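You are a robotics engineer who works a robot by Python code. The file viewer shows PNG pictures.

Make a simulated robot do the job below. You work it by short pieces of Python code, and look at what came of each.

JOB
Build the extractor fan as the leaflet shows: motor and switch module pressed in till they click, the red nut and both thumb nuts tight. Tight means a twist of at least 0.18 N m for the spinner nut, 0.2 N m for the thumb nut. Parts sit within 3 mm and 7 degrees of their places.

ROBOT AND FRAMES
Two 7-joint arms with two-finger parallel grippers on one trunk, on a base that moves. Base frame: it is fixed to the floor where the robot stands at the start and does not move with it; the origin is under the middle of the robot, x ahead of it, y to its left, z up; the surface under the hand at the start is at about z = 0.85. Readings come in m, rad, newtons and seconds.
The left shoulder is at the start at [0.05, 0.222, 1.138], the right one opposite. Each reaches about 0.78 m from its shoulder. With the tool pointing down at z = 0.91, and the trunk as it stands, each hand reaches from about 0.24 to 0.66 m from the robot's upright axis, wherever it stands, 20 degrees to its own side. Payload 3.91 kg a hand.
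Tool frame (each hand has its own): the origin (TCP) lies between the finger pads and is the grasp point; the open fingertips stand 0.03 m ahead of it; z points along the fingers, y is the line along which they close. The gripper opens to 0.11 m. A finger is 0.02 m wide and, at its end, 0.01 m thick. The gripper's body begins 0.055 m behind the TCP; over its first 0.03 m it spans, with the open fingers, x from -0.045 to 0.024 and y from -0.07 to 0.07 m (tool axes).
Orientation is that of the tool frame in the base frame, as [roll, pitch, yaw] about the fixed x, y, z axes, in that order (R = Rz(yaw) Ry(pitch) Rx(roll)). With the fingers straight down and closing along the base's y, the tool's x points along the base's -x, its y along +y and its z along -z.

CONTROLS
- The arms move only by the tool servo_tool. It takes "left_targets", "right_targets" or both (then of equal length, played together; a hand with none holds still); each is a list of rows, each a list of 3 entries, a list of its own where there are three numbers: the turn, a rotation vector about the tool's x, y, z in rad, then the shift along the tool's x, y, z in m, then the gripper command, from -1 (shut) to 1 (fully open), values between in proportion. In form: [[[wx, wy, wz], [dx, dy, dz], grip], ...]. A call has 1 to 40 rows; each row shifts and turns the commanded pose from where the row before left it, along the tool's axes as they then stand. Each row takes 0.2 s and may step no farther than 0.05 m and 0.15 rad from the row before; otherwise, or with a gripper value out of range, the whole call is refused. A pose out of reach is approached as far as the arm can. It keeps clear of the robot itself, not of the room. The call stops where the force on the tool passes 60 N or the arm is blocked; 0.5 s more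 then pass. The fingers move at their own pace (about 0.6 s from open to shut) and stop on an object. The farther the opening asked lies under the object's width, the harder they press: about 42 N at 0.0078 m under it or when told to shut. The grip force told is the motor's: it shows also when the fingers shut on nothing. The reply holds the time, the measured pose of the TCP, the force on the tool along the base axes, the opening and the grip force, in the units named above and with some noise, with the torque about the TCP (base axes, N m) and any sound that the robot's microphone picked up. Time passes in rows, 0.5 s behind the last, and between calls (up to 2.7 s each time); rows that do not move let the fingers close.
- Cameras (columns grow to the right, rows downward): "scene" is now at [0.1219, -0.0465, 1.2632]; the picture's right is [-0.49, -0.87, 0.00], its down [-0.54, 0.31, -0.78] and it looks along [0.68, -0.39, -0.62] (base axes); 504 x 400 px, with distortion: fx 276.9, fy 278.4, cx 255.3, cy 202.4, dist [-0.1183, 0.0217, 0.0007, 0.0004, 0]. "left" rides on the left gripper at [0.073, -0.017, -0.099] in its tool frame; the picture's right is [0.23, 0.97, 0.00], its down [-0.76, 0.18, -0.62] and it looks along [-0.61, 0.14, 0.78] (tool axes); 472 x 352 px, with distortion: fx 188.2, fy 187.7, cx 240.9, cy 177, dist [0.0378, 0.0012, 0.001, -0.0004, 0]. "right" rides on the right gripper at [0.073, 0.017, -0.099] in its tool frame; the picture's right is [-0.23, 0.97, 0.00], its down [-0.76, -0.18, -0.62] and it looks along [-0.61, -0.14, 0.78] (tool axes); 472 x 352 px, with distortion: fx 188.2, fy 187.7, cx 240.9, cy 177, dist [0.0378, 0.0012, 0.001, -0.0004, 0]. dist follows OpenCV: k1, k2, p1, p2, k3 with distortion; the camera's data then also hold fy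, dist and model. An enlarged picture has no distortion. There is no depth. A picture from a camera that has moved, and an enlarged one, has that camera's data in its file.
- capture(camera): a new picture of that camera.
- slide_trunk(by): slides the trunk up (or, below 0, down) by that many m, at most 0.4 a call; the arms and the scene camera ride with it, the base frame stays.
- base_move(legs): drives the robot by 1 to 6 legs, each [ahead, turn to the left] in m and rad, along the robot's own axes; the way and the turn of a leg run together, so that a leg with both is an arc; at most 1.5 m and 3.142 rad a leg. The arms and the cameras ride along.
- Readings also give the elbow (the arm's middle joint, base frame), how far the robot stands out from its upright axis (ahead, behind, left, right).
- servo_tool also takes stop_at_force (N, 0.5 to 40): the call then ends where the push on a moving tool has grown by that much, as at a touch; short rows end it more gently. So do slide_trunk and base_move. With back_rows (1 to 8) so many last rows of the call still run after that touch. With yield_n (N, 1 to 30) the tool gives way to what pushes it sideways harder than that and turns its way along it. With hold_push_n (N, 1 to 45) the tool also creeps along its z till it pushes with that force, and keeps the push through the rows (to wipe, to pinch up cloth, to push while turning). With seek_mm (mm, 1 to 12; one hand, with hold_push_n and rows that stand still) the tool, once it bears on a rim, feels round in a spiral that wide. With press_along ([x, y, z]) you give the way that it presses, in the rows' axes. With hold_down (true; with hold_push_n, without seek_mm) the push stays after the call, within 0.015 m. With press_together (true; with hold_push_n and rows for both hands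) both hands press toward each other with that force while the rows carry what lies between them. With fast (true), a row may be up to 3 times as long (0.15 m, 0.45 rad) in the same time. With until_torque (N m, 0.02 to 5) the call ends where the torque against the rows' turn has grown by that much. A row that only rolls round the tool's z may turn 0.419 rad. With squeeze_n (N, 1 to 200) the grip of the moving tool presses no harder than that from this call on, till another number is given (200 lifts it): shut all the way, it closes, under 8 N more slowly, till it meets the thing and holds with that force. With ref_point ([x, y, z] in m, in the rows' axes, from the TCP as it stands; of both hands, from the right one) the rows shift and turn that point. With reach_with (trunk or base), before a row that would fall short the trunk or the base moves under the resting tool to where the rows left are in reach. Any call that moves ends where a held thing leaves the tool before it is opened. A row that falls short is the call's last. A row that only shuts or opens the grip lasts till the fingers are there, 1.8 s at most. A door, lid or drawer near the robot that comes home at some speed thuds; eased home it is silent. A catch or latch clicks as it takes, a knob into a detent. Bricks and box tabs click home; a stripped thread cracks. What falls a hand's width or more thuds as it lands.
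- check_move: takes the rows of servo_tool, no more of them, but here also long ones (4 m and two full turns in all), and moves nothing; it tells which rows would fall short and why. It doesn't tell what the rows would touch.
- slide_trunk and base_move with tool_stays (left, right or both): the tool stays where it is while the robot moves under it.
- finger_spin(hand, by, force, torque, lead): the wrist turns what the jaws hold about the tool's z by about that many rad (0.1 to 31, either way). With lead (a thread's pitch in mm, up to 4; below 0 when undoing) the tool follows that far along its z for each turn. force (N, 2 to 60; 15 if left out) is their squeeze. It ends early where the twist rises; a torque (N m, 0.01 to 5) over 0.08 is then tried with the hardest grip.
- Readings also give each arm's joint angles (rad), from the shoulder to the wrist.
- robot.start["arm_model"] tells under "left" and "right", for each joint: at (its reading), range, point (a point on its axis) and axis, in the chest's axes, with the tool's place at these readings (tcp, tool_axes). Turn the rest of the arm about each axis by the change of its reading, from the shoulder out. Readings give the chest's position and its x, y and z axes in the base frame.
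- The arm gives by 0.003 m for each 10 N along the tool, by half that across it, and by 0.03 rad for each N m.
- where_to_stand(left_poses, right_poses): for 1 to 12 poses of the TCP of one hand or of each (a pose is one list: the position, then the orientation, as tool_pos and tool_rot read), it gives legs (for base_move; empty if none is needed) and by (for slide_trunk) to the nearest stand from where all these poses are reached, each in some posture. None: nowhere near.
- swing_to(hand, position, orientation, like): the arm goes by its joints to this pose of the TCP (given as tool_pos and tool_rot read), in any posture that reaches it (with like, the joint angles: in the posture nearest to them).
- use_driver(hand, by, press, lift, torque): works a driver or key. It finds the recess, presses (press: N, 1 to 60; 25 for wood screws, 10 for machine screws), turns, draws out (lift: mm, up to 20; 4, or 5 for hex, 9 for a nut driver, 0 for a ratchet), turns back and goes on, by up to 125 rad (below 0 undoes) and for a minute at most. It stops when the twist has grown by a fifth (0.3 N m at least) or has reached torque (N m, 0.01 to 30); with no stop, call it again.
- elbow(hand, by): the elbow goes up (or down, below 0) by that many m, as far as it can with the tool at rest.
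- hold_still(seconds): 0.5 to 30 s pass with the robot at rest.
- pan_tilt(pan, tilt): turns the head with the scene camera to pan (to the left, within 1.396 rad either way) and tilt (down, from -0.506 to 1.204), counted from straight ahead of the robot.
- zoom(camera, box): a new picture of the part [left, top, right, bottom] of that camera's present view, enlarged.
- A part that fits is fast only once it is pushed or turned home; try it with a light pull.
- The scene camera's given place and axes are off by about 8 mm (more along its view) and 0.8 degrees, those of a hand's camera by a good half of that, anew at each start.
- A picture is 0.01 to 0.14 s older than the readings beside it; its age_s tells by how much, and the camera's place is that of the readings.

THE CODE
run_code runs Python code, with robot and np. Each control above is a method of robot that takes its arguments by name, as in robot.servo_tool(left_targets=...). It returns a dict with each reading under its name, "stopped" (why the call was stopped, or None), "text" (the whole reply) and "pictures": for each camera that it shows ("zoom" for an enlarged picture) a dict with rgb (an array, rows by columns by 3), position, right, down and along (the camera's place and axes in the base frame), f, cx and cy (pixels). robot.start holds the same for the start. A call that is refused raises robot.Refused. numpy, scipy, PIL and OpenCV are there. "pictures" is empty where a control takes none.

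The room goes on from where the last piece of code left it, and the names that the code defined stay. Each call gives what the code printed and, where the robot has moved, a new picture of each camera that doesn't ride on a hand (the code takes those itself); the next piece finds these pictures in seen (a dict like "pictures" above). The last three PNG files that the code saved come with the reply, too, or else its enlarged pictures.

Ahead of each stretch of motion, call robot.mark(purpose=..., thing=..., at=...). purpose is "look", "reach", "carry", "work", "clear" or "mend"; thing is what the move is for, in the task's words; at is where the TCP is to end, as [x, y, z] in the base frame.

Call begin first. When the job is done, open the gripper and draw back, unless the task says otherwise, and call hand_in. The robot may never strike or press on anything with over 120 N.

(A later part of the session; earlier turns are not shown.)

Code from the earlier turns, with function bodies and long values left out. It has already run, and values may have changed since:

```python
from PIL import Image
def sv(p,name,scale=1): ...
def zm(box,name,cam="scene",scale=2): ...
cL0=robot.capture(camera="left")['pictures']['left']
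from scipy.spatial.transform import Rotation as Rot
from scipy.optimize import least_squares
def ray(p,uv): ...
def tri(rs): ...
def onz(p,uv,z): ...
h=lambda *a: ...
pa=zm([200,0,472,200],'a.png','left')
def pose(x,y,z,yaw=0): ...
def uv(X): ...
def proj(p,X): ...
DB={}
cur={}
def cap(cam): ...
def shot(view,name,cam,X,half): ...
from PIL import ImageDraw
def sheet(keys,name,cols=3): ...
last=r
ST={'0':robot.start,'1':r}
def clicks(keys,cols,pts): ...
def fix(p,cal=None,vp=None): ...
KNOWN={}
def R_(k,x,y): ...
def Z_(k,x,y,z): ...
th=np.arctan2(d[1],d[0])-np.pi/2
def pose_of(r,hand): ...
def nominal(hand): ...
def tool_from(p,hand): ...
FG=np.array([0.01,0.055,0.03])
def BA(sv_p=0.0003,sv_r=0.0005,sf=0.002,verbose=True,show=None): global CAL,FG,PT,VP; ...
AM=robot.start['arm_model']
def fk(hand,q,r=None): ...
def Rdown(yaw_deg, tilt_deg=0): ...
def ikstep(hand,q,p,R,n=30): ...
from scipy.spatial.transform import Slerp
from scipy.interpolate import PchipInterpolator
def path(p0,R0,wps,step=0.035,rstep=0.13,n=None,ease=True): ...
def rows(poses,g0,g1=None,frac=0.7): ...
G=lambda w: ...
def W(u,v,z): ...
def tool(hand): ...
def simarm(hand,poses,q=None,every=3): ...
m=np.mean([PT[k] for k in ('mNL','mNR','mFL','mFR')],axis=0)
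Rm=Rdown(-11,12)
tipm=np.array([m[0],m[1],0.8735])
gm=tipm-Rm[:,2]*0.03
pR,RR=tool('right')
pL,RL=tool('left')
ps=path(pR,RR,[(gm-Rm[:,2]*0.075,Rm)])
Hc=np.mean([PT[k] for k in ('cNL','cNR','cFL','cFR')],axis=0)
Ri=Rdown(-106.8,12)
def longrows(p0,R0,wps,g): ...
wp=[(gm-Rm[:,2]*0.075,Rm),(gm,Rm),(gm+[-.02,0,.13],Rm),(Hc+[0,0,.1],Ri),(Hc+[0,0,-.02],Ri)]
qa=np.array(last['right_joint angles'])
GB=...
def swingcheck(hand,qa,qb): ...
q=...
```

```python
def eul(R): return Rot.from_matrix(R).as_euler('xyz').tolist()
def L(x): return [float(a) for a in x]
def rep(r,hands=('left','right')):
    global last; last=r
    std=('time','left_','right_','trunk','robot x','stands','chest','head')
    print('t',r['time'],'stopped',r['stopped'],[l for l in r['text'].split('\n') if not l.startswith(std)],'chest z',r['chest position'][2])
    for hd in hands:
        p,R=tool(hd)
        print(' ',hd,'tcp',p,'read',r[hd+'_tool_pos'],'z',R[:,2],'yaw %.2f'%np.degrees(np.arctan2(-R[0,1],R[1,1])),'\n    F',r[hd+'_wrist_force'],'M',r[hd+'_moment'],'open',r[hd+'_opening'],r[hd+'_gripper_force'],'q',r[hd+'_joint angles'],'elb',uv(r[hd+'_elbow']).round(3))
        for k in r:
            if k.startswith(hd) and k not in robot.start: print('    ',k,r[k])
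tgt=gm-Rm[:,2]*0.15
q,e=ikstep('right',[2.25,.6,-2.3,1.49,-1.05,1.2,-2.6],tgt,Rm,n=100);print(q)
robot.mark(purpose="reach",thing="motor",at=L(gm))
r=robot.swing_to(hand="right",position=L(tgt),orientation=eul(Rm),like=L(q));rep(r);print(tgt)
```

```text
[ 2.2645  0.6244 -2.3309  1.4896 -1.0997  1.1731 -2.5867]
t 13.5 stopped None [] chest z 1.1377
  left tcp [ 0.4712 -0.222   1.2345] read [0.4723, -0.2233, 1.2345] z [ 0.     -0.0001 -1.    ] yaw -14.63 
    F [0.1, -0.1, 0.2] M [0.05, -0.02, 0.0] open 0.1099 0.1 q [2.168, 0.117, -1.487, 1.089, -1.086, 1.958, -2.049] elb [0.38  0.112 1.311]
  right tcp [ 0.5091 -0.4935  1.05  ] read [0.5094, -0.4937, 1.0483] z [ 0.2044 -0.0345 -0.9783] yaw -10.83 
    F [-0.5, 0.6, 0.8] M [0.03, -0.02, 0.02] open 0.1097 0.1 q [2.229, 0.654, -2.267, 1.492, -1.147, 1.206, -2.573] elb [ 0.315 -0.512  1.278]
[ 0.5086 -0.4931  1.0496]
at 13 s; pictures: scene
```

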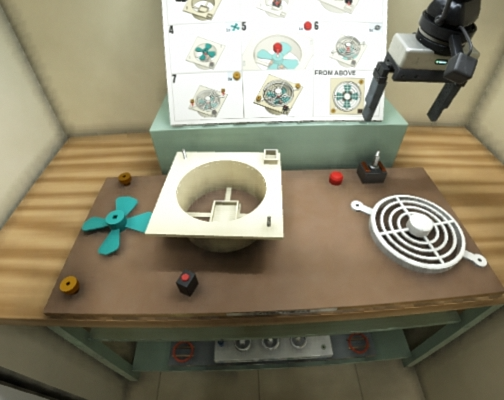

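```python
def view(v,cam,items,half=0.03):
    p=cap(cam);DB[v]=dict(p,cam=cam,view=v);ks=[]
    for n,X in items.items(): shot(v,n,cam,X,half);ks.append(v+'_'+n)
    return ks
def osheet(keys,name,pts=None,lines=None,cols=3,sc=1):
    W_,H_=504*sc,400*sc
    im=Image.new('RGB',(W_*cols,H_*((len(keys)+cols-1)//cols)))
    for i,k in enumerate(keys):
        t=Image.fromarray(DB[k]['rgb']); 
        if sc!=1:t=t.resize((t.width*sc,t.height*sc),Image.LANCZOS)
        d=ImageDraw.Draw(t);d.text((3,3),k,fill=(255,255,0));f=fix(DB[k])
        if pts is not None:
            for x,y in proj(f,np.array(pts))*sc: d.line([x-3,y,x+3,y],fill=(255,0,255));d.line([x,y-3,x,y+3],fill=(255,0,255))
        for ln in (lines or []): d.line([tuple(a) for a in proj(f,np.array(ln))*sc],fill=(0,255,0))
        im.paste(t,(W_*(i%cols),H_*(i//cols)))
    im.save(name)
ks=view('R2','right',dict(motor=m+[0,0,.01],red=PT['red'],lugA=PT['lugA'],sock=PT['soNR']))
p,R=tool('right')
ks+=view('S2','scene',dict(fp=p+R@[0,.055,.025],fm=p+R@[0,-.055,.025]))
sheet(ks,'a.png')
z=shot('S2','hand','scene',p+R@[0,0,-.05],0.09);sv(z,'b.png',2)
osheet(ks,'c.png',list(PT.values())+[p+R@(FG*[a,b,1]) for a in (1,-1) for b in (1,-1)])
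```

```text
at 13 s; pictures: a.png, b.png, c.png
```

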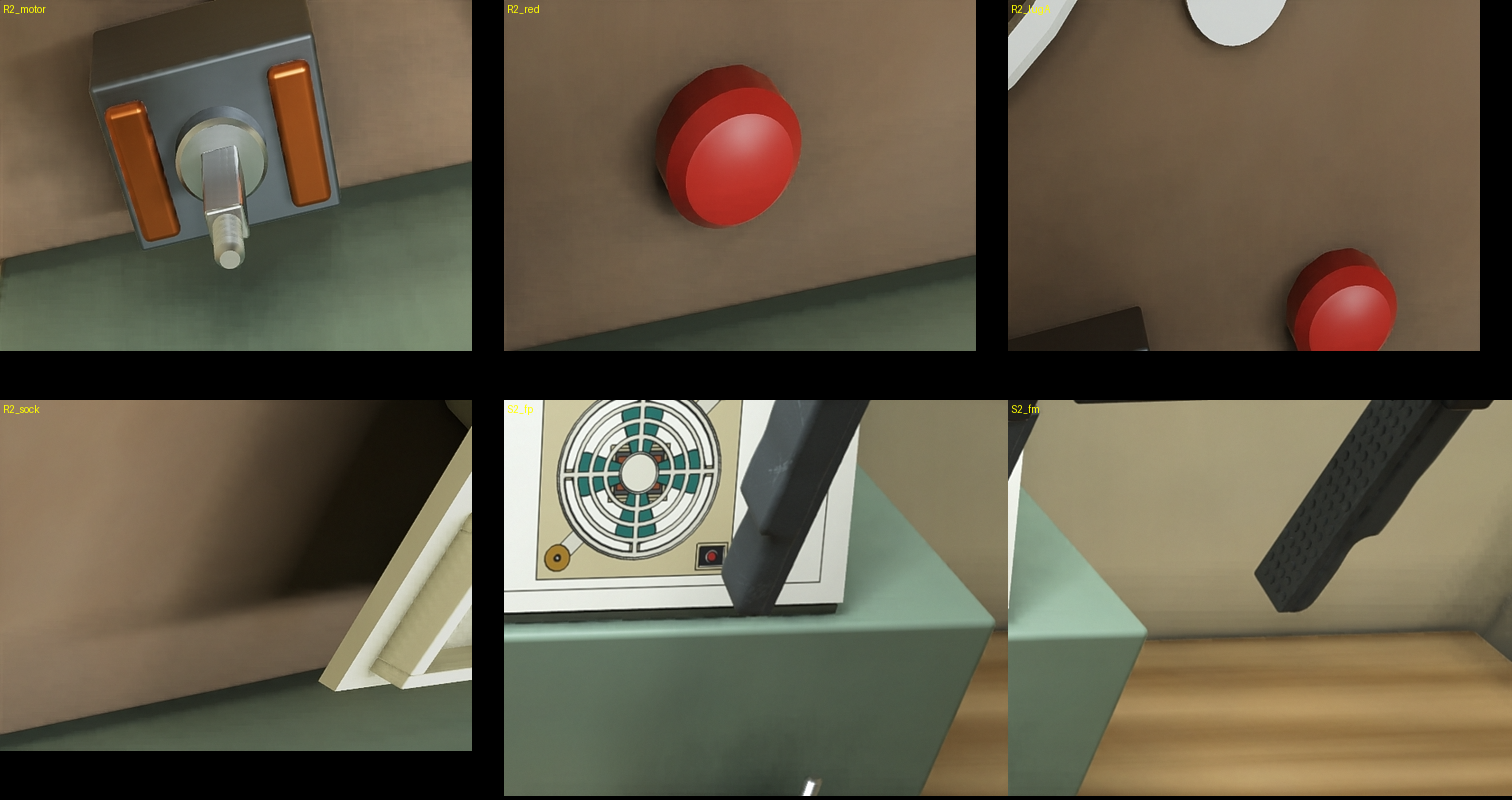

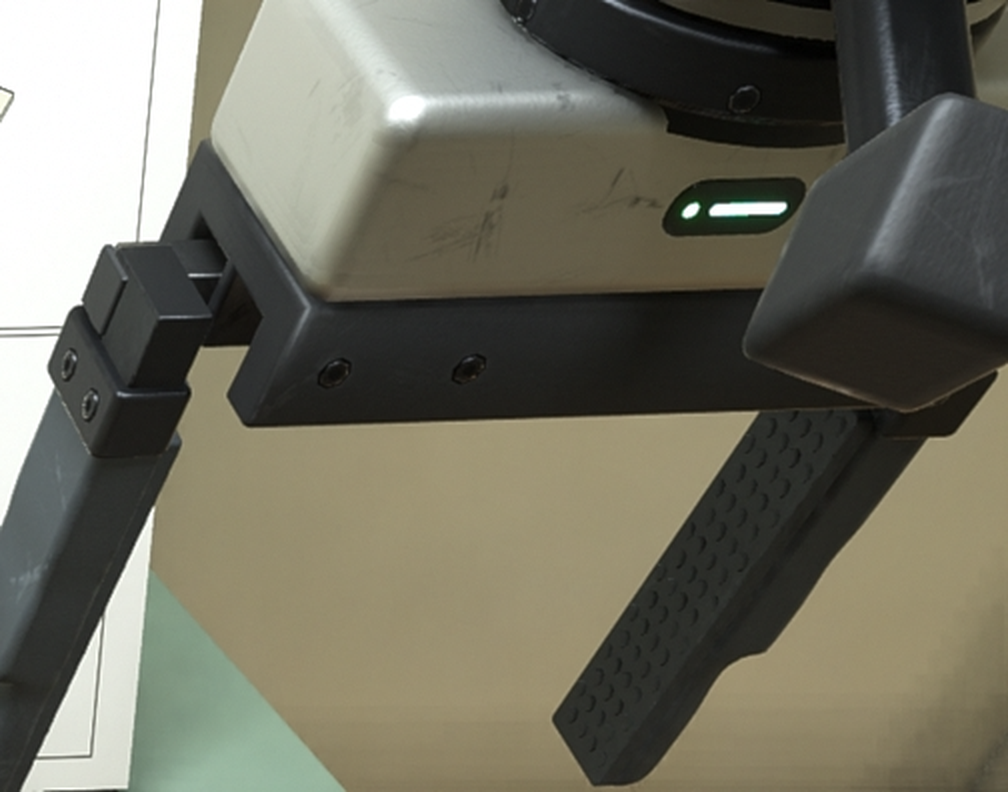

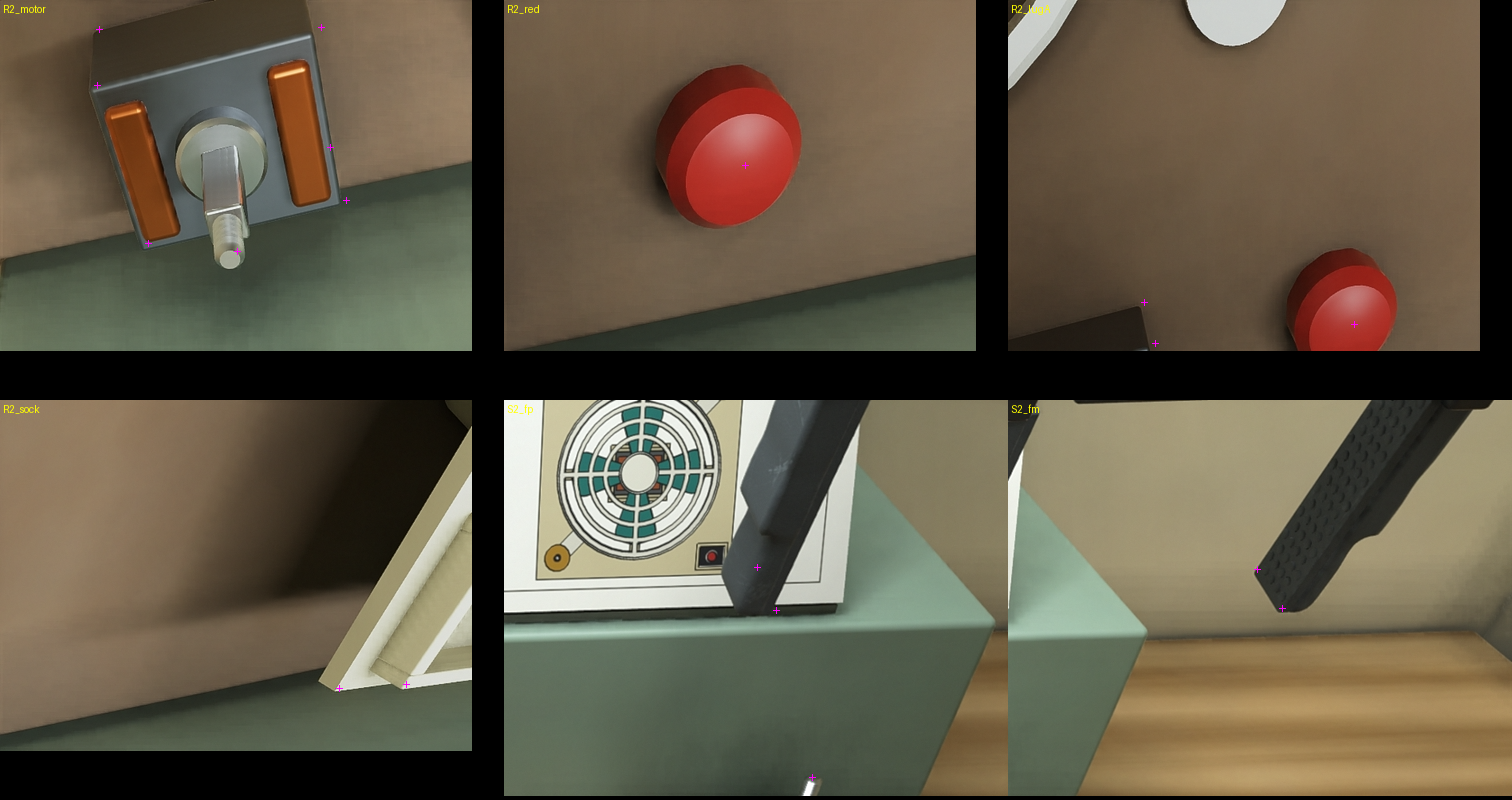

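```python
clicks(ks,3,[('mNR',90,92),('mNL',312,36),('mFL',340,204),('mFR',143,249),('mtip',230,259.5),('red',741,171),('cFR',335,691.5),('soFR',403,689.5),('f2a',1254,573),('f2b',1279,613),('f2c',771,616)])
for n,s in (('f2a',[-1,-1,1]),('f2b',[1,-1,1]),('f2c',[1,1,1])): KNOWN[n]=(p+R@(FG*s),0.0005)
for k in ks[:4]: DB[k]['sig']=1.0
BA(show=['mtip','red','hub','btn','studN','studF','cNL','cFR','matNL','nutN','nutF','knob','f2a','f2b','f2c']);print(KNOWN)
```

```text
rms 1.0190820083485201 cost 196.10215723457878 FG [0.0097 0.0556 0.0296] [-0.2043 -0.9197  0.7998 -2.1186  1.7682  0.1775  0.494   0.3522  0.465  -0.7969  0.9419 -1.658  -0.4672  2.1697 -1.6242  3.8275]
scene [-2.1583  8.8792  2.6713  7.585  -9.6798  5.0874 -1.3271] [0.4974 0.5388 0.924  0.9456 0.9307 0.7932 1.323 ]
left [ 1.8679 -2.4084 14.9433  1.0826  1.0099 -0.691  -1.872 ] [0.1877 0.3542 0.7515 1.3461 0.9754 0.8403 1.2698]
right [ 1.4651 -0.644   6.6032  2.3466  1.1784 -6.381  -1.8134] [0.1974 0.361  0.7507 1.1674 0.9477 0.8599 1.209 ]
L0 [-0.2782  0.1962  0.2666 -0.321  -0.2507  0.029 ]
L1 [-0.2512  0.2848 -0.0058  0.1433  0.0496 -0.1555]
R0 [-0.1937 -0.2781 -0.0385 -0.0128  0.0873 -0.3169]
R1 [-0.1242  0.1172 -0.6455  0.0581 -0.166  -0.0859]
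R2 [ 0.6747 -0.4566  0.0864  0.1675  0.169   0.1865]
S0 [ 0.2076  0.0789 -0.0116 -0.0538 -0.3885  0.0128]
S1 [-0.2371  0.0132  0.0075 -0.0006  0.3737  0.0368]
S2 [ 0.0168 -0.068   0.0065  0.0761 -0.0143 -0.0344]
mtip [ 0.5451 -0.5011  0.931 ] [0.6416 0.4605 0.7677]
red [ 0.5528 -0.4221  0.879 ] [0.6544 0.4075 0.7963]
hub [0.5437 0.0138 0.8852] [0.7382 0.438  0.8127]
btn [ 0.3875 -0.1031  0.8935] [0.5718 0.3237 0.7972]
studN [ 0.4172 -0.2344  0.9532] [0.5051 0.2708 0.719 ]
studF [ 0.6141 -0.128   0.9532] [0.7215 0.36   0.7389]
cNL [ 0.4488 -0.0566  0.9331] [0.5819 0.3415 0.7441]
cFR [ 0.5831 -0.3059  0.9333] [0.6338 0.3428 0.7199]
matNL [0.3961 0.1226 0.8607] [0.7176 0.5522 0.854 ]
nutN [0.4242 0.0769 0.8819] [0.685  0.4764 0.8382]
nutF [0.662  0.0079 0.882 ] [0.9367 0.4912 0.8486]
knob [ 0.3884 -0.502   0.8931] [0.5632 0.4725 0.8114]
f2a [ 0.514  -0.5506  1.0228] [0.398  0.4234 0.3636]
f2b [ 0.4954 -0.5471  1.0186] [0.403  0.4309 0.3611]
f2c [ 0.5165 -0.4381  1.0188] [0.4222 0.4068 0.3758]
flange 0.2002272898980887 0.20020217815918664
{'f2a': (array([ 0.514 , -0.5505,  1.0226]), 0.0005), 'f2b': (array([ 0.4956, -0.5469,  1.0186]), 0.0005), 'f2c': (array([ 0.5163, -0.4386,  1.0191]), 0.0005)}
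at 13 s; pictures: none, as the robot has not moved
```

```python
GR={'left':1.0,'right':1.0}
def go(left=None,right=None,gl=None,gr=None,step=0.035,tail=0,frac=0.7,dry=False,**kw):
    spec={h_:(w,g) for h_,w,g in (('left',left,gl),('right',right,gr)) if w is not None}
    st={h_:tool(h_) for h_ in spec}
    N=max(len(path(*st[h_],w,step=step))-1 for h_,(w,g) in spec.items())
    args={}
    for h_,(w,g) in spec.items():
        g=GR[h_] if g is None else g
        rw=rows(path(*st[h_],w,step=step,n=N),GR[h_],g,frac); args[h_+'_targets']=rw
    N=max(len(a) for a in args.values())+tail
    for a in args.values():
        while len(a)<N: a.append([[0,0,0],[0,0,0],a[-1][2]])
    if dry: print(N,robot.check_move(**args)['text']); return
    r=robot.servo_tool(**args,**kw)
    for h_ in spec: GR[h_]=args[h_+'_targets'][-1][2]
    rep(r,list(spec)); return r
def grip(hand,g,n=1,**kw):
    r=robot.servo_tool(**{hand+'_targets':[[[0,0,0],[0,0,0],float(g)]]*n},**kw);GR[hand]=g;rep(r,[hand]);return r
m=(np.mean([PT[k] for k in ('mNL','mNR','mFL','mFR')],axis=0)+PT['mtip'])/2
Rm=Rdown(-10.6,12); gm=np.array([m[0],m[1],0.875])-Rm[:,2]*0.03;print(gm)
robot.mark(purpose="reach",thing="motor",at=L(gm))
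r=go(right=[(gm,Rm)],gr=G(0.068),left=[(W(.56,.14,1.10),Rdown(5))],gl=G(0.05))
ks=view('R3','right',dict(motor=m+[0,0,-.01]),0.04)+view('S3','scene',dict(motor=m+[0,0,0.01]),0.05)
sheet(ks,'a.png',2)
```

```text
[ 0.5389 -0.4999  0.9043]
t 15.8 stopped None ["left joints allow a turn about the tool's z of: [0.873, -5.236]", "right joints allow a turn about the tool's z of: [5.585, -0.349]"] chest z 1.138
  left tcp [0.5793 0.015  1.0975] read [0.5797, 0.0147, 1.0993] z [ 0.0004 -0.0043 -1.    ] yaw 4.73 
    F [-0.5, 0.7, 0.7] M [-0.01, -0.01, 0.02] open 0.05 0.0 q [2.082, 0.833, -1.826, 1.511, -1.239, 1.717, -2.142] elb [0.334 0.307 1.238]
     left joints allow a turn about the tool's z of [0.873, -5.236]
  right tcp [ 0.5405 -0.5006  0.9041] read [0.539, -0.5005, 0.9056] z [ 0.2024 -0.0481 -0.9781] yaw -10.82 
    F [-0.2, 0.0, -1.3] M [-0.04, -0.05, 0.01] open 0.0682 0.1 q [1.824, 0.621, -2.162, 1.365, -1.396, 1.021, -2.527] elb [ 0.357 -0.505  1.19 ]
     right joints allow a turn about the tool's z of [5.585, -0.349]
at 16 s; pictures: scene, a.png
```

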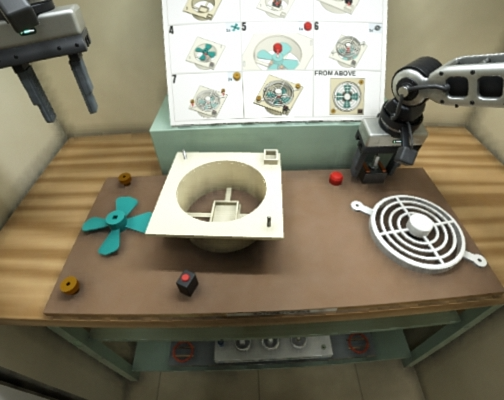

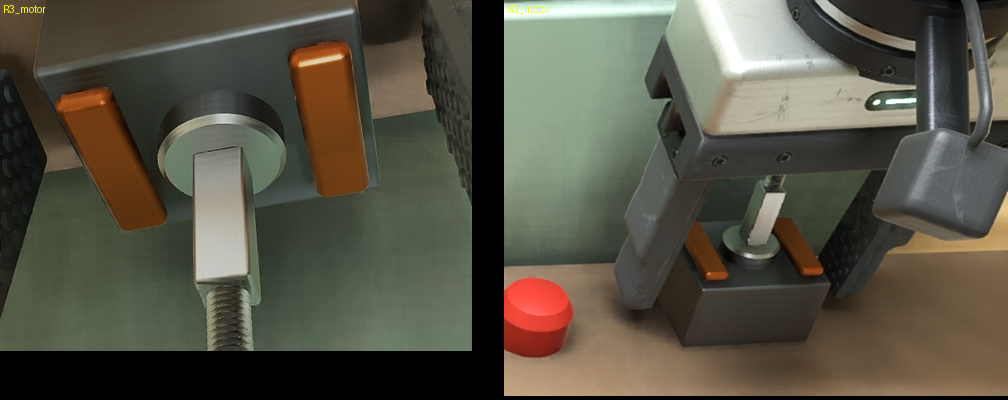

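```python
p,R=tool('right');pr,Rr=pose_of(last,'right');print(Rr[:,2],R[:,2])
ks=view('R3','right',dict(motor=m+[0,0,-.025]),0.05)+view('S3','scene',dict(motor=m+[0,0,-0.015]),0.03)
def box(c,yaw,lx,ly,z0,z1,R=None):
    Rz=Rot.from_euler('z',yaw,degrees=True).as_matrix() if R is None else R
    c=np.array([c[0],c[1],0]) if R is None else np.array(c)
    sq=[(1,1),(1,-1),(-1,-1),(-1,1),(1,1)]
    A=[c+Rz@[a*lx/2,b*ly/2,z0] for a,b in sq];B=[c+Rz@[a*lx/2,b*ly/2,z1] for a,b in sq]
    return [A,B]+[[a,b] for a,b in zip(A,B)]
def fingers(p,R,w): return [[p+R@[x,s*w/2,z] for x,z in ((.01,0),(.01,.03),(-.01,.03),(-.01,0))] for s in (1,-1)]
osheet(ks,'a.png',[PT['red']],box(m,-10.6,.04,.048,.8615,.8895)+fingers(p,R,.0682),2,2)
ks=view('L3','left',dict(blade=PT['hub'],nutF=PT['nutF'],studF=PT['studF']),0.02)
osheet(ks,'b.png',list(PT.values()))
print(pose_of(last,'left')[1][:,2])
```

```text
[ 0.2037 -0.0449 -0.978 ] [ 0.2024 -0.0481 -0.9781]
[ 0.0013 -0.0035 -1.    ]
at 16 s; pictures: b.png
```

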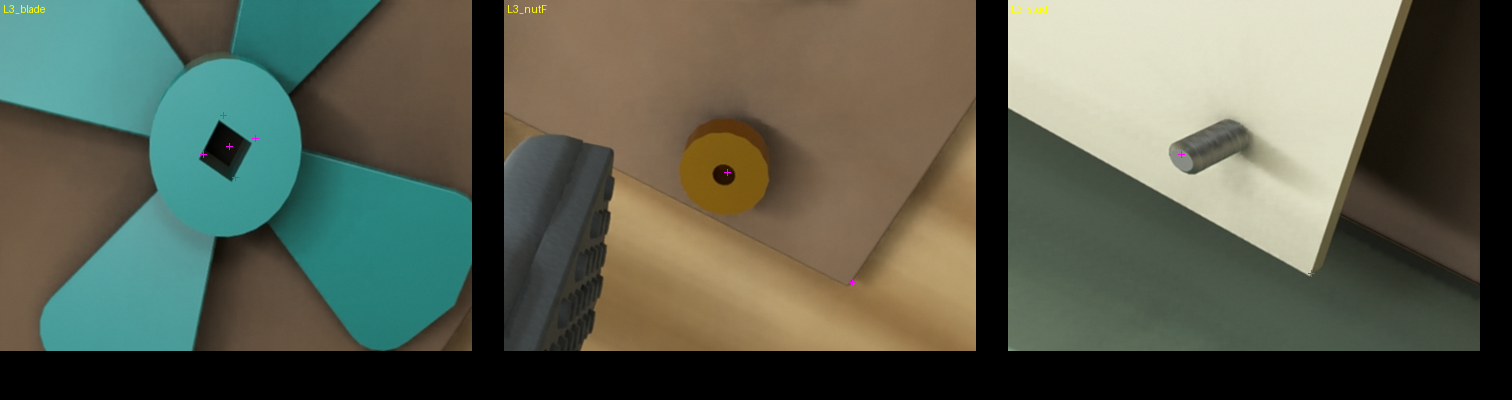

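```python
clicks(ks,3,[('hub',225.5,151),('hNR',219,120),('hNL',252,143),('hFL',231.5,181),('hFR',199,159),('nutF',724,174.5),('matFL',849,286),('studF',1181,158.5),('cFL',1310,276)])
for k in ks: DB[k]['sig']=1.0
osheet(['R3_motor'],'a.png',[PT['red']],box(m,-10.6,.04,.048,.8615,.8895)+fingers(p,R,.0682),1,2)
osheet(['S3_motor'],'b.png',[PT['red']],box(m,-10.6,.04,.048,.8615,.8895)+fingers(p,R,.0682),1,2)
```

```text
at 16 s; pictures: a.png, b.png
```

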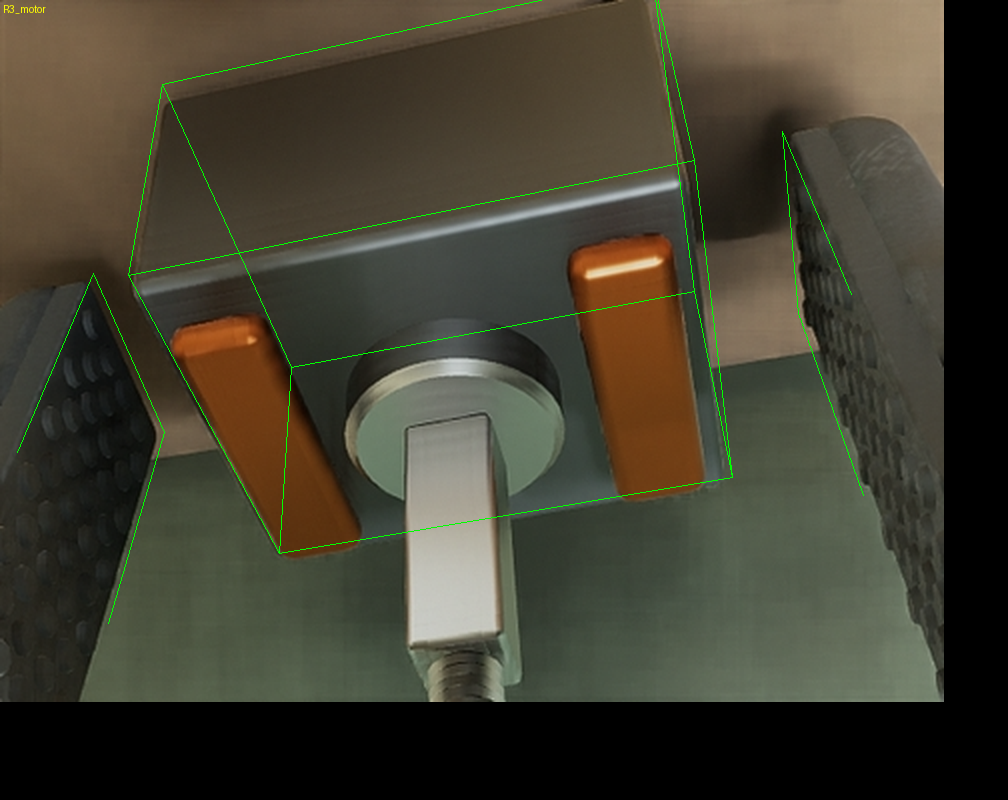

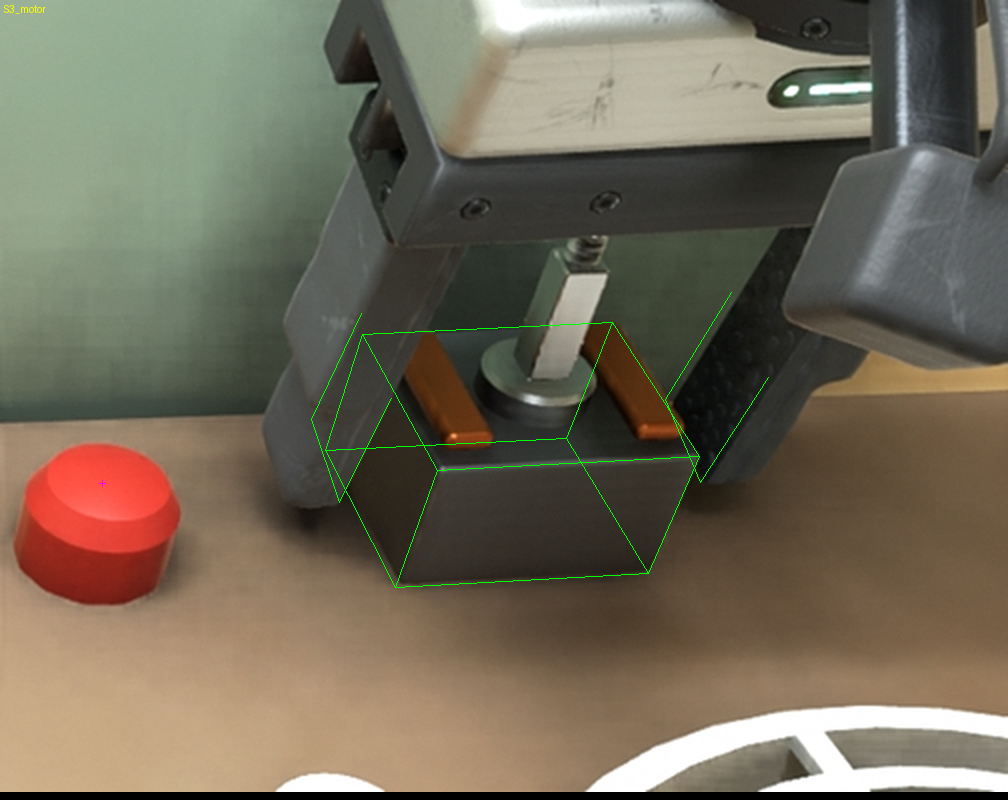

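```python
r=grip('right',-1)
p,R=tool('right'); pg_m,Rg_m=p.copy(),R.copy()
ks=view('R4','right',dict(motor=m+[0,0,-.028]),0.052)+view('S4','scene',dict(motor=m+[0,0,-0.015]),0.03)
sheet(ks,'a.png',2)
Hc=np.mean([PT[k] for k in ('cNL','cNR','cFL','cFR')],axis=0);Se=np.mean([PT[k] for k in ('seNL','seNR','seFL','seFR')],axis=0)
d=PT['cFL']+PT['cFR']-PT['cNL']-PT['cNR'];Hy=np.degrees(np.arctan2(d[1],d[0]));print(Hc,Se,Hy)
Ri=Rdown(Hy-90,12)
def at_tip(x,y,z,R): return np.array([x,y,z])-R[:,2]*0.03
Rmid=Rdown(-30,12)
wp=[(gm+[-.006,0.001,.04],Rm),(at_tip(.50,-.45,.985,Rmid),Rmid),(at_tip(Hc[0]-.003,Hc[1]-.02,.98,Ri),Ri),(at_tip(Hc[0],Hc[1],.94,Ri),Ri),(at_tip(Hc[0],Hc[1],.915,Ri),Ri)]
for pp,RR in path(p,R,wp):
    A=np.array([uv(x) for x in pp+GB[:8]@RR.T]);i=A[:,0].argmax();print(uv(pp+RR[:,2]*.03),A[i])
go(right=wp,dry=True)
```

```text
t 16.8 stopped None ["right joints allow a turn about the tool's z of: [5.585, -0.349]"] chest z 1.1379
  right tcp [ 0.5404 -0.5006  0.9042] read [0.539, -0.5005, 0.9056] z [ 0.2028 -0.0475 -0.9781] yaw -10.81 
    F [-0.2, 0.1, 0.4] M [-0.01, 0.02, 0.01] open 0.0475 41.8 q [1.824, 0.621, -2.162, 1.365, -1.396, 1.021, -2.525] elb [ 0.358 -0.509  1.188]
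     right_mean force [0.12, 0.28, 0.01]
     right joints allow a turn about the tool's z of [5.585, -0.349]
[ 0.5159 -0.1812  0.9332] [ 0.516  -0.1812  0.8749] -16.67572763883707
[ 0.6412 -0.3736  0.8749] [ 0.6693 -0.4421  0.968 ]
[ 0.639  -0.3737  0.8899] [ 0.6673 -0.4425  0.9828]
[ 0.6331 -0.3733  0.9158] [ 0.6614 -0.4426  1.0083]
[ 0.6173 -0.3663  0.9466] [ 0.6496 -0.2989  1.0391]
[ 0.5963 -0.3503  0.9741] [ 0.6361 -0.287   1.0666]
[ 0.5843 -0.3315  0.985 ] [ 0.6311 -0.2732  1.0775]
[ 0.58   -0.3122  0.985 ] [ 0.6334 -0.2599  1.0775]
[ 0.5757 -0.291   0.9849] [ 0.635  -0.2455  1.0774]
[ 0.5716 -0.2685  0.9848] [ 0.6359 -0.2303  1.0773]
[ 0.5675 -0.2449  0.9846] [ 0.6359 -0.2147  1.0771]
[ 0.5636 -0.2208  0.9843] [ 0.6351 -0.1989  1.0768]
[ 0.5598 -0.1966  0.984 ] [ 0.6334 -0.1834  1.0765]
[ 0.5562 -0.1727  0.9835] [ 0.6309 -0.1684  1.076 ]
[ 0.5529 -0.1496  0.9829] [ 0.6275 -0.1542  1.0754]
[ 0.5498 -0.1277  0.9821] [ 0.6233 -0.1411  1.0746]
[ 0.5469 -0.1074  0.9812] [ 0.6184 -0.1295  1.0737]
[ 0.5444 -0.0892  0.9802] [ 0.6171 -0.0461  1.0876]
[ 0.543  -0.0712  0.9588] [ 0.6164 -0.0292  1.0663]
[ 0.5428 -0.0668  0.9298] [ 0.6161 -0.0249  1.0373]
[ 0.5428 -0.0668  0.915 ] [ 0.6161 -0.0249  1.0225]
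19 every row is in reach
at 17 s; pictures: scene, a.png
```

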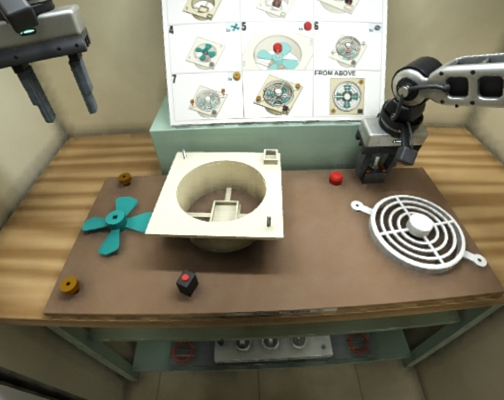

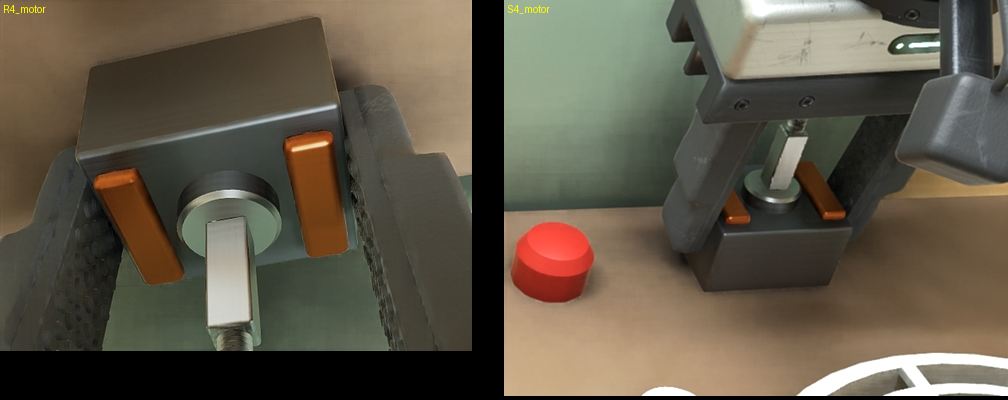

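```python
wp[-1]=(at_tip(Hc[0],Hc[1],.901,Ri),Ri)
robot.mark(purpose="carry",thing="motor",at=L(at_tip(Hc[0],Hc[1],.881,Ri)))
r=go(right=wp);print(wp[-1][0],Ri[:,2])
p,R=tool('right')
ks=view('R5','right',dict(seat=Se+[0,0,-.005]),0.05)+view('S5','scene',dict(seat=Se+[0,0,0.02]),0.03)
seatl=box(Se,Hy,.0545,.047,Se[2],Se[2])[:1]+box(Se,Hy,.0487,.041,Se[2],Se[2])[:1]
osheet(ks[:1],'a.png',None,seatl,1,2);osheet(ks[1:],'b.png',None,seatl+fingers(p,R,.0475),1,2);sv(cur['right'],'c.png',2)
```

```text
t 21.3 stopped None ["right joints allow a turn about the tool's z of: [2.967, -2.618]"] chest z 1.1373
  right tcp [ 0.5158 -0.1732  0.9299] read [0.5142, -0.1742, 0.9292] z [-0.059  -0.1946 -0.9791] yaw -106.26 
    F [-0.4, 0.0, -3.9] M [0.03, 0.01, -0.02] open 0.0475 41.9 q [1.833, -0.251, -2.089, 1.035, -1.108, 1.422, -0.4] elb [ 0.397 -0.259  1.202]
     right joints allow a turn about the tool's z of [2.967, -2.618]
[ 0.5177 -0.1753  0.9303] [-0.0597 -0.1992 -0.9781]
at 21 s; pictures: scene, a.png, b.png, c.png
```

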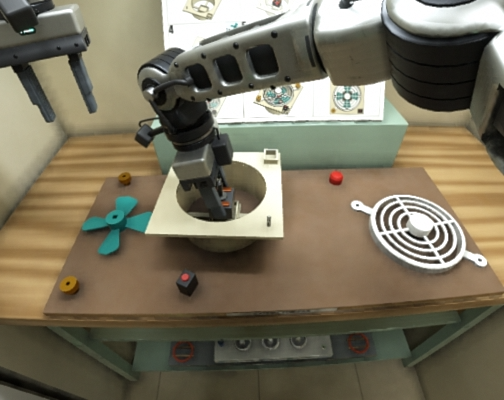

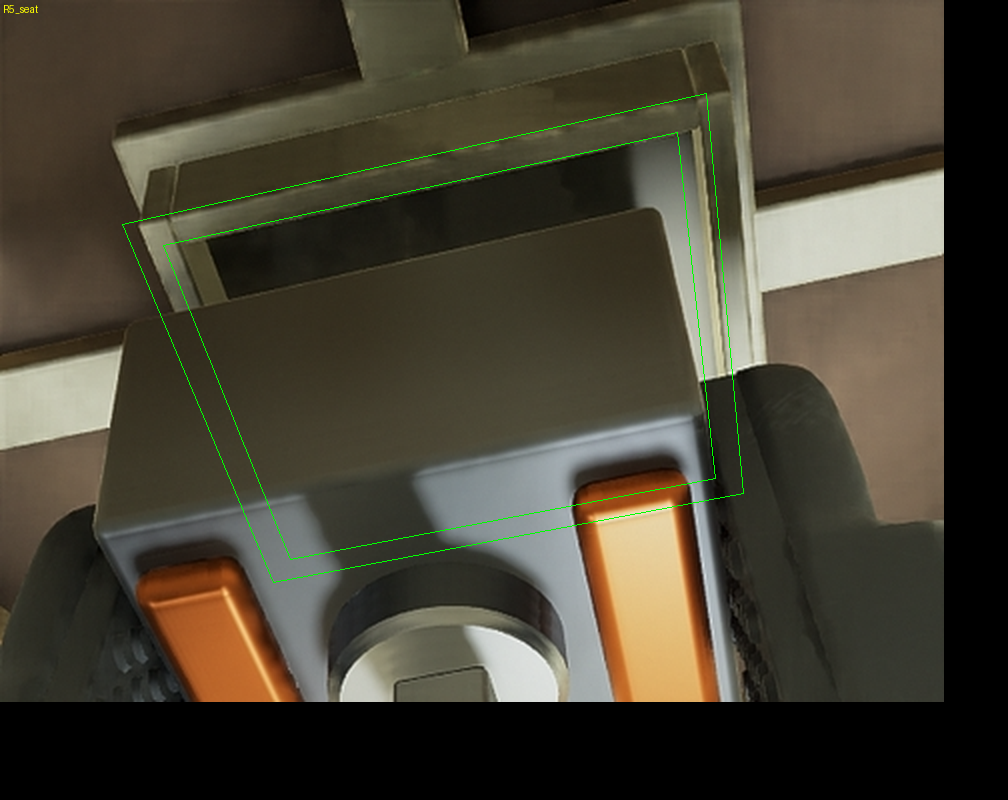

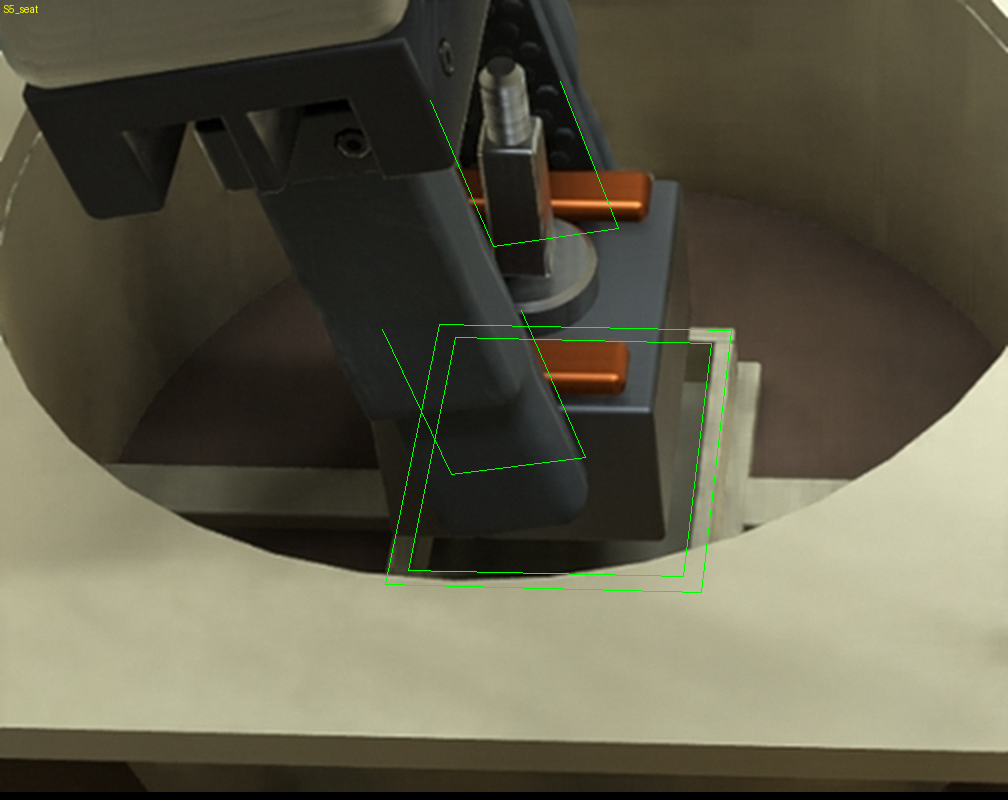

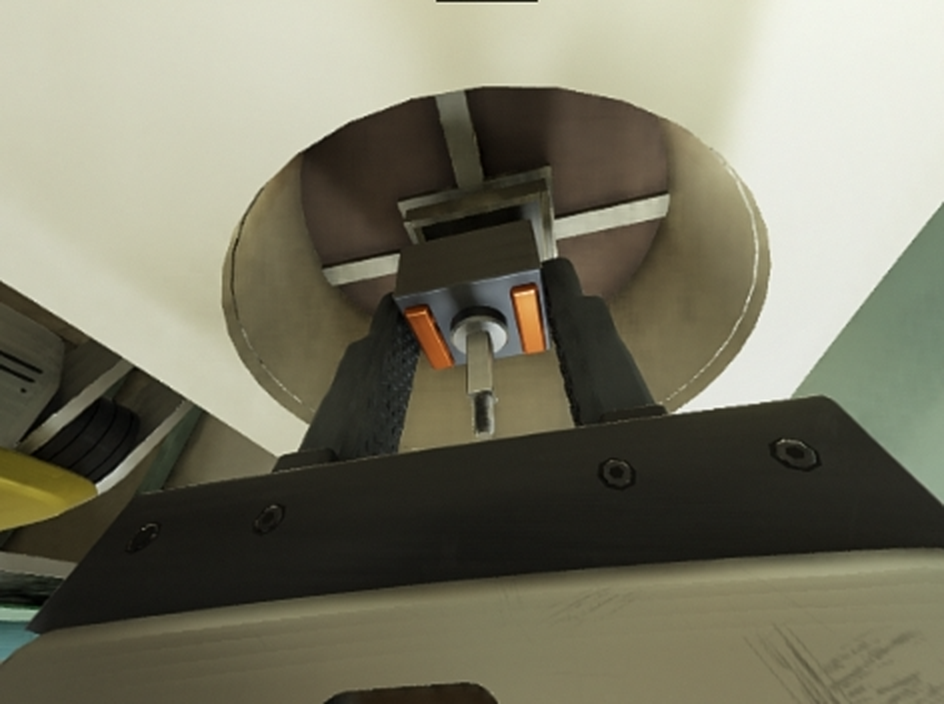

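```python
def Rz(d): return Rot.from_euler('z',d,degrees=True).as_matrix()
def relfit(partobs,fixobs,c0,R0,sp=0.003,sr=(0.02,0.02,0.03),camsig=0.0015):
    """partobs: (key, local point, x, y); fixobs: (key, world point, x, y). Each view may shift a little."""
    vs=sorted({DB[o[0]]['view'] for o in partobs+fixobs})
    def f(x):
        c=c0+x[:3];R=Rot.from_rotvec(x[3:6]).as_matrix()@R0;off={v:x[6+3*i:9+3*i] for i,v in enumerate(vs)};res=[]
        for k,X,u,v in partobs: res.append(proj(fix(DB[k]),c+R@np.array(X)-off[DB[k]['view']])[0]-[u,v])
        for k,X,u,v in fixobs: res.append(proj(fix(DB[k]),np.array(X)-off[DB[k]['view']])[0]-[u,v])
        res+=[x[:3]/sp,x[3:6]/np.array(sr)]+[off[v]/(0.0004 if v[0]=='S' else camsig) for v in vs]
        return np.concatenate(res)
    s=least_squares(f,np.zeros(6+3*len(vs)),x_scale=.001);x=s.x;sd=np.sqrt(np.diag(np.linalg.inv(s.jac.T@s.jac)))
    print('res',s.fun[:2*len(partobs+fixobs)].round(1));print('c',c0+x[:3],sd[:3]*1000,'rot deg',np.degrees(x[3:6]),np.degrees(sd[3:6]),'views',vs,x[6:]*1000)
    return c0+x[:3],Rot.from_rotvec(x[3:6]).as_matrix()@R0
RH=Rz(Hy);S_=lambda a,b,z=0:Se+RH@[a,b,z]
a_,b_=.024,.02
po=[('R5_seat',[-a_,b_,0],126,322),('R5_seat',[a_,b_,0],660,205),('R5_seat',[-a_,b_,.028],96,537),('R5_seat',[a_,b_,.028],705,412),
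    ('S5_seat',[-a_,-b_,.028],654,410),('S5_seat',[a_,-b_,.028],681,181),('S5_seat',[-a_,-b_,0],665,541),('S5_seat',[-a_,b_,0],390,536),('S5_seat',[0,0,.0695],501,66)]
fo=[('R5_seat',S_(-.0272,.0234),139,224),('R5_seat',S_(.0272,.0234),729,92),('S5_seat',S_(.0272,-.0234),735,328)]
half=lambda ob:[(k,X,u/2,v/2) for k,X,u,v in ob]
c,Rp=relfit(half(po),half(fo),p+R[:,2]*.03-[0,0,.0135],RH)
print('offset in housing axes',RH.T@(c-Se))
pr,Rr=pose_of(last,'right');print('tip by reading',pr+Rr[:,2]*.03,'by cam',p+R[:,2]*.03,Rr[:,2],np.degrees(np.arctan2(-Rr[0,1],Rr[1,1])))
```

```text
res [ 0.   0.8 -0.2 -0.2 -1.7 -0.6  1.4 -0.6 -0.4  0.1  0.9 -2.   0.   1.   0.3  0.2  1.1  0.4  1.5  0.1 -1.2  0.7 -2.   0.8]
c [ 0.5122 -0.1789  0.8867] [0.1898 0.1952 0.2822] rot deg [ 0.5566 -0.0826  0.4219] [0.2078 0.2513 0.224 ] views ['R5', 'S5'] [-1.6842  0.6093 -0.352  -0.1679 -0.0011 -0.147 ]
offset in housing axes [-0.0043  0.0012  0.0118]
tip by reading [ 0.5124 -0.1801  0.8998] by cam [ 0.514  -0.1791  0.9006] [-0.0596 -0.1957 -0.9789] -106.23342099143927
at 21 s; pictures: none, as the robot has not moved
```

```python
def tool(hand): return pose_of(last,hand)
def repose(z,p,R):
    t,Rn=nominal(z['cam']); z.setdefault('raw',{k:z[k] for k in ('position','right','down','along')})
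    z['position']=p+R@t; z['right'],z['down'],z['along']=(R@Rn).T
_shot=shot
def shot(view,name,cam,X,half):
    z=_shot(view,name,cam,X,half)
    if cam!='scene': repose(z,*tool(cam))
    return z
for k,z in DB.items():
    v=z['view']
    if v in('L0','R0'): repose(z,*pose_of(ST['0'],z['cam']))
    if v in('L1','R1'): repose(z,*pose_of(ST['1'],z['cam']))
    if v in('L3','R5'): repose(z,*pose_of(last,z['cam']))
    if v=='R2' and 'raw' not in z: repose(z,np.array([0.5094,-0.4937,1.0483]),tool_from(z,'right')[1])
def move_part(hand,c,Rp,c2,Rp2):
    p,R=tool(hand);D=Rp2@Rp.T
    return (np.array(c2)+D@(p-c),D@R)
p,R=tool('right'); inh=(R.T@(c-p),R.T@Rp); print(inh[0])
t1=move_part('right',c,Rp,Se+[0,0,.003],RH)
r=go(right=[t1],step=0.006,tail=2)
p,R=tool('right');print('motor at',RH.T@(p+R@inh[0]-Se),np.degrees(Rot.from_matrix(R@inh[1]@RH.T).as_rotvec()))
ks=view('R6','right',dict(seat=Se+[0,0,-.005]),0.05)+view('S6','scene',dict(seat=Se+[0,0,0.02]),0.03)
osheet(ks[:1],'a.png',None,None,1,2);osheet(ks[1:],'b.png',None,box(p+R@inh[0],0,.048,.04,0,.028,R@inh[1]),1,2)
```

```text
[ 0.0038 -0.0005  0.0426]
t 22.2 stopped None ["right joints allow a turn about the tool's z of: [3.316, -2.618]"] chest z 1.1375
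  right tcp [ 0.5178 -0.1765  0.9215] read [0.5178, -0.1765, 0.9215] z [-0.0634 -0.1996 -0.9778] yaw -107.20 
    F [0.3, -0.4, -3.3] M [0.01, -0.03, -0.01] open 0.0475 41.7 q [1.794, -0.253, -2.077, 1.002, -1.145, 1.436, -0.398] elb [ 0.399 -0.258  1.194]
     right_mean force [0.12, 0.06, -3.16]
     right joints allow a turn about the tool's z of [3.316, -2.618]
motor at [-0.0003 -0.0002  0.0041] [ 0.2655 -0.0576 -0.5402]
at 22 s; pictures: scene, a.png, b.png
```

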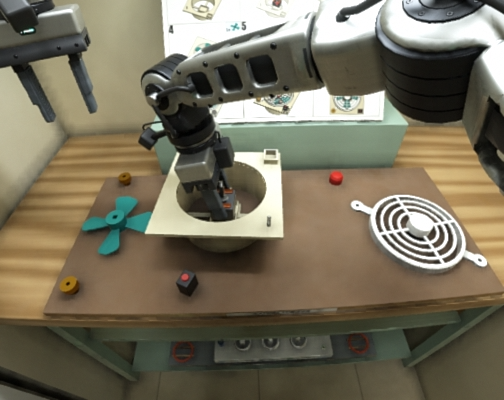

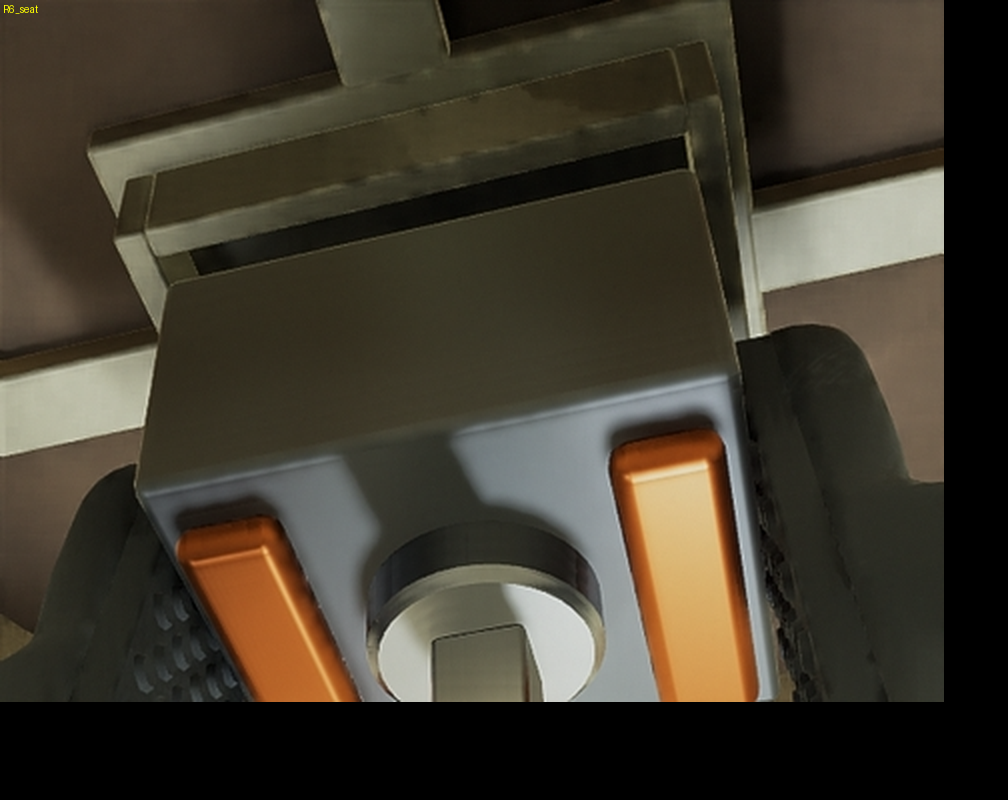

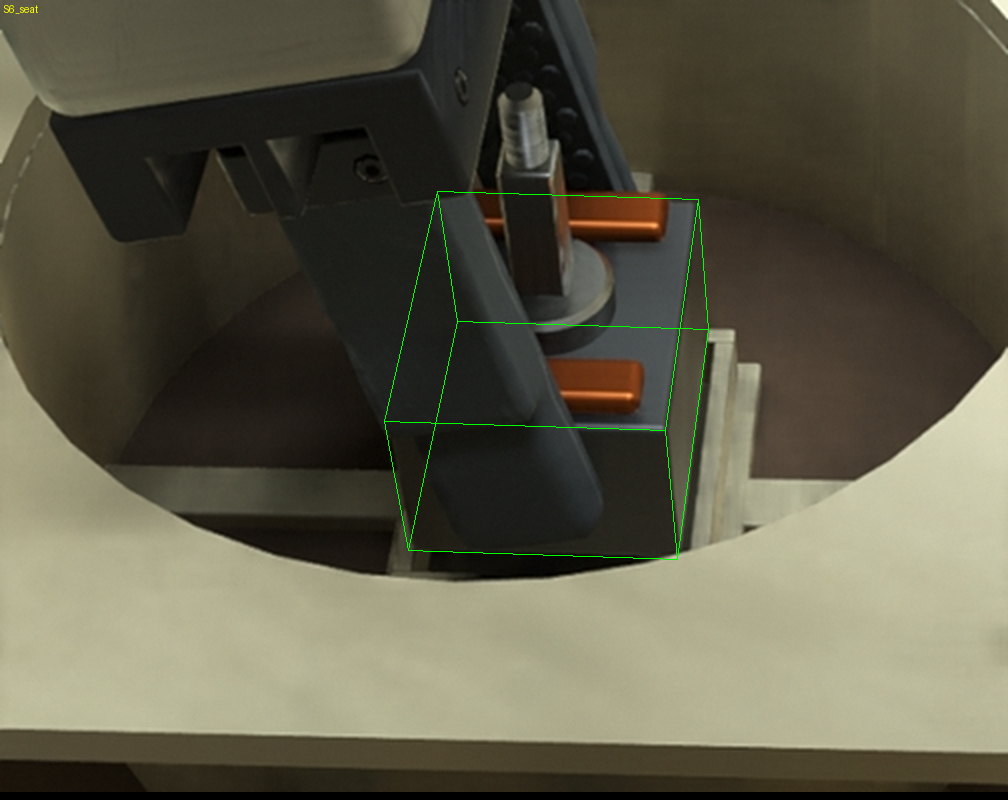

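```python
def shift(hand,d,n=1,yaw=0,g=None,tail=0,**kw):
    p,R=tool(hand);d=np.array(d,float);g=GR[hand] if g is None else g
    ps=[(p+d*i/n,Rz(yaw*i/n)@R) for i in range(n+1)]
    rw=rows(ps,g)+[[[0,0,0],[0,0,0],float(g)]]*tail
    r=robot.servo_tool(**{hand+'_targets':rw},**kw);GR[hand]=g;rep(r,[hand]);return r
def press(hand,F,n=8,**kw):
    p,R=tool(hand)
    r=robot.servo_tool(**{hand+'_targets':[[[0,0,0],[0,0,0],float(GR[hand])]]*n},hold_push_n=F,press_along=L(R.T@[0,0,-1]),**kw);rep(r,[hand]);return r
def where(hand,ref,Rref=None):
    p,R=tool(hand);Rref=RH if Rref is None else Rref;print('part at',(RH.T@(p+R@inh[0]-ref)*1000).round(2),np.degrees(Rot.from_matrix(R@inh[1]@Rref.T).as_rotvec()).round(2))
robot.mark(purpose="work",thing="motor",at=L(p+[0,0,-.012]))
r=shift('right',[0.0003,0.0002,-.014],5,yaw=0.4,stop_at_force=6);where('right',Se)
```

```text
t 23.6 stopped None ["right joints allow a turn about the tool's z of: [3.491, -2.618]"] chest z 1.1375
  right tcp [ 0.5192 -0.1754  0.91  ] read [0.5192, -0.1754, 0.91] z [-0.064  -0.2056 -0.9765] yaw -106.64 
    F [-3.5, 0.4, -0.9] M [0.05, 0.09, -0.08] open 0.0475 41.8 q [1.768, -0.265, -2.091, 0.983, -1.157, 1.426, -0.407] elb [ 0.396 -0.252  1.184]
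     right joints allow a turn about the tool's z of [3.491, -2.618]
part at [ 0.78  1.   -7.36] [-0.05  0.1   0.02]
at 24 s; pictures: scene
```

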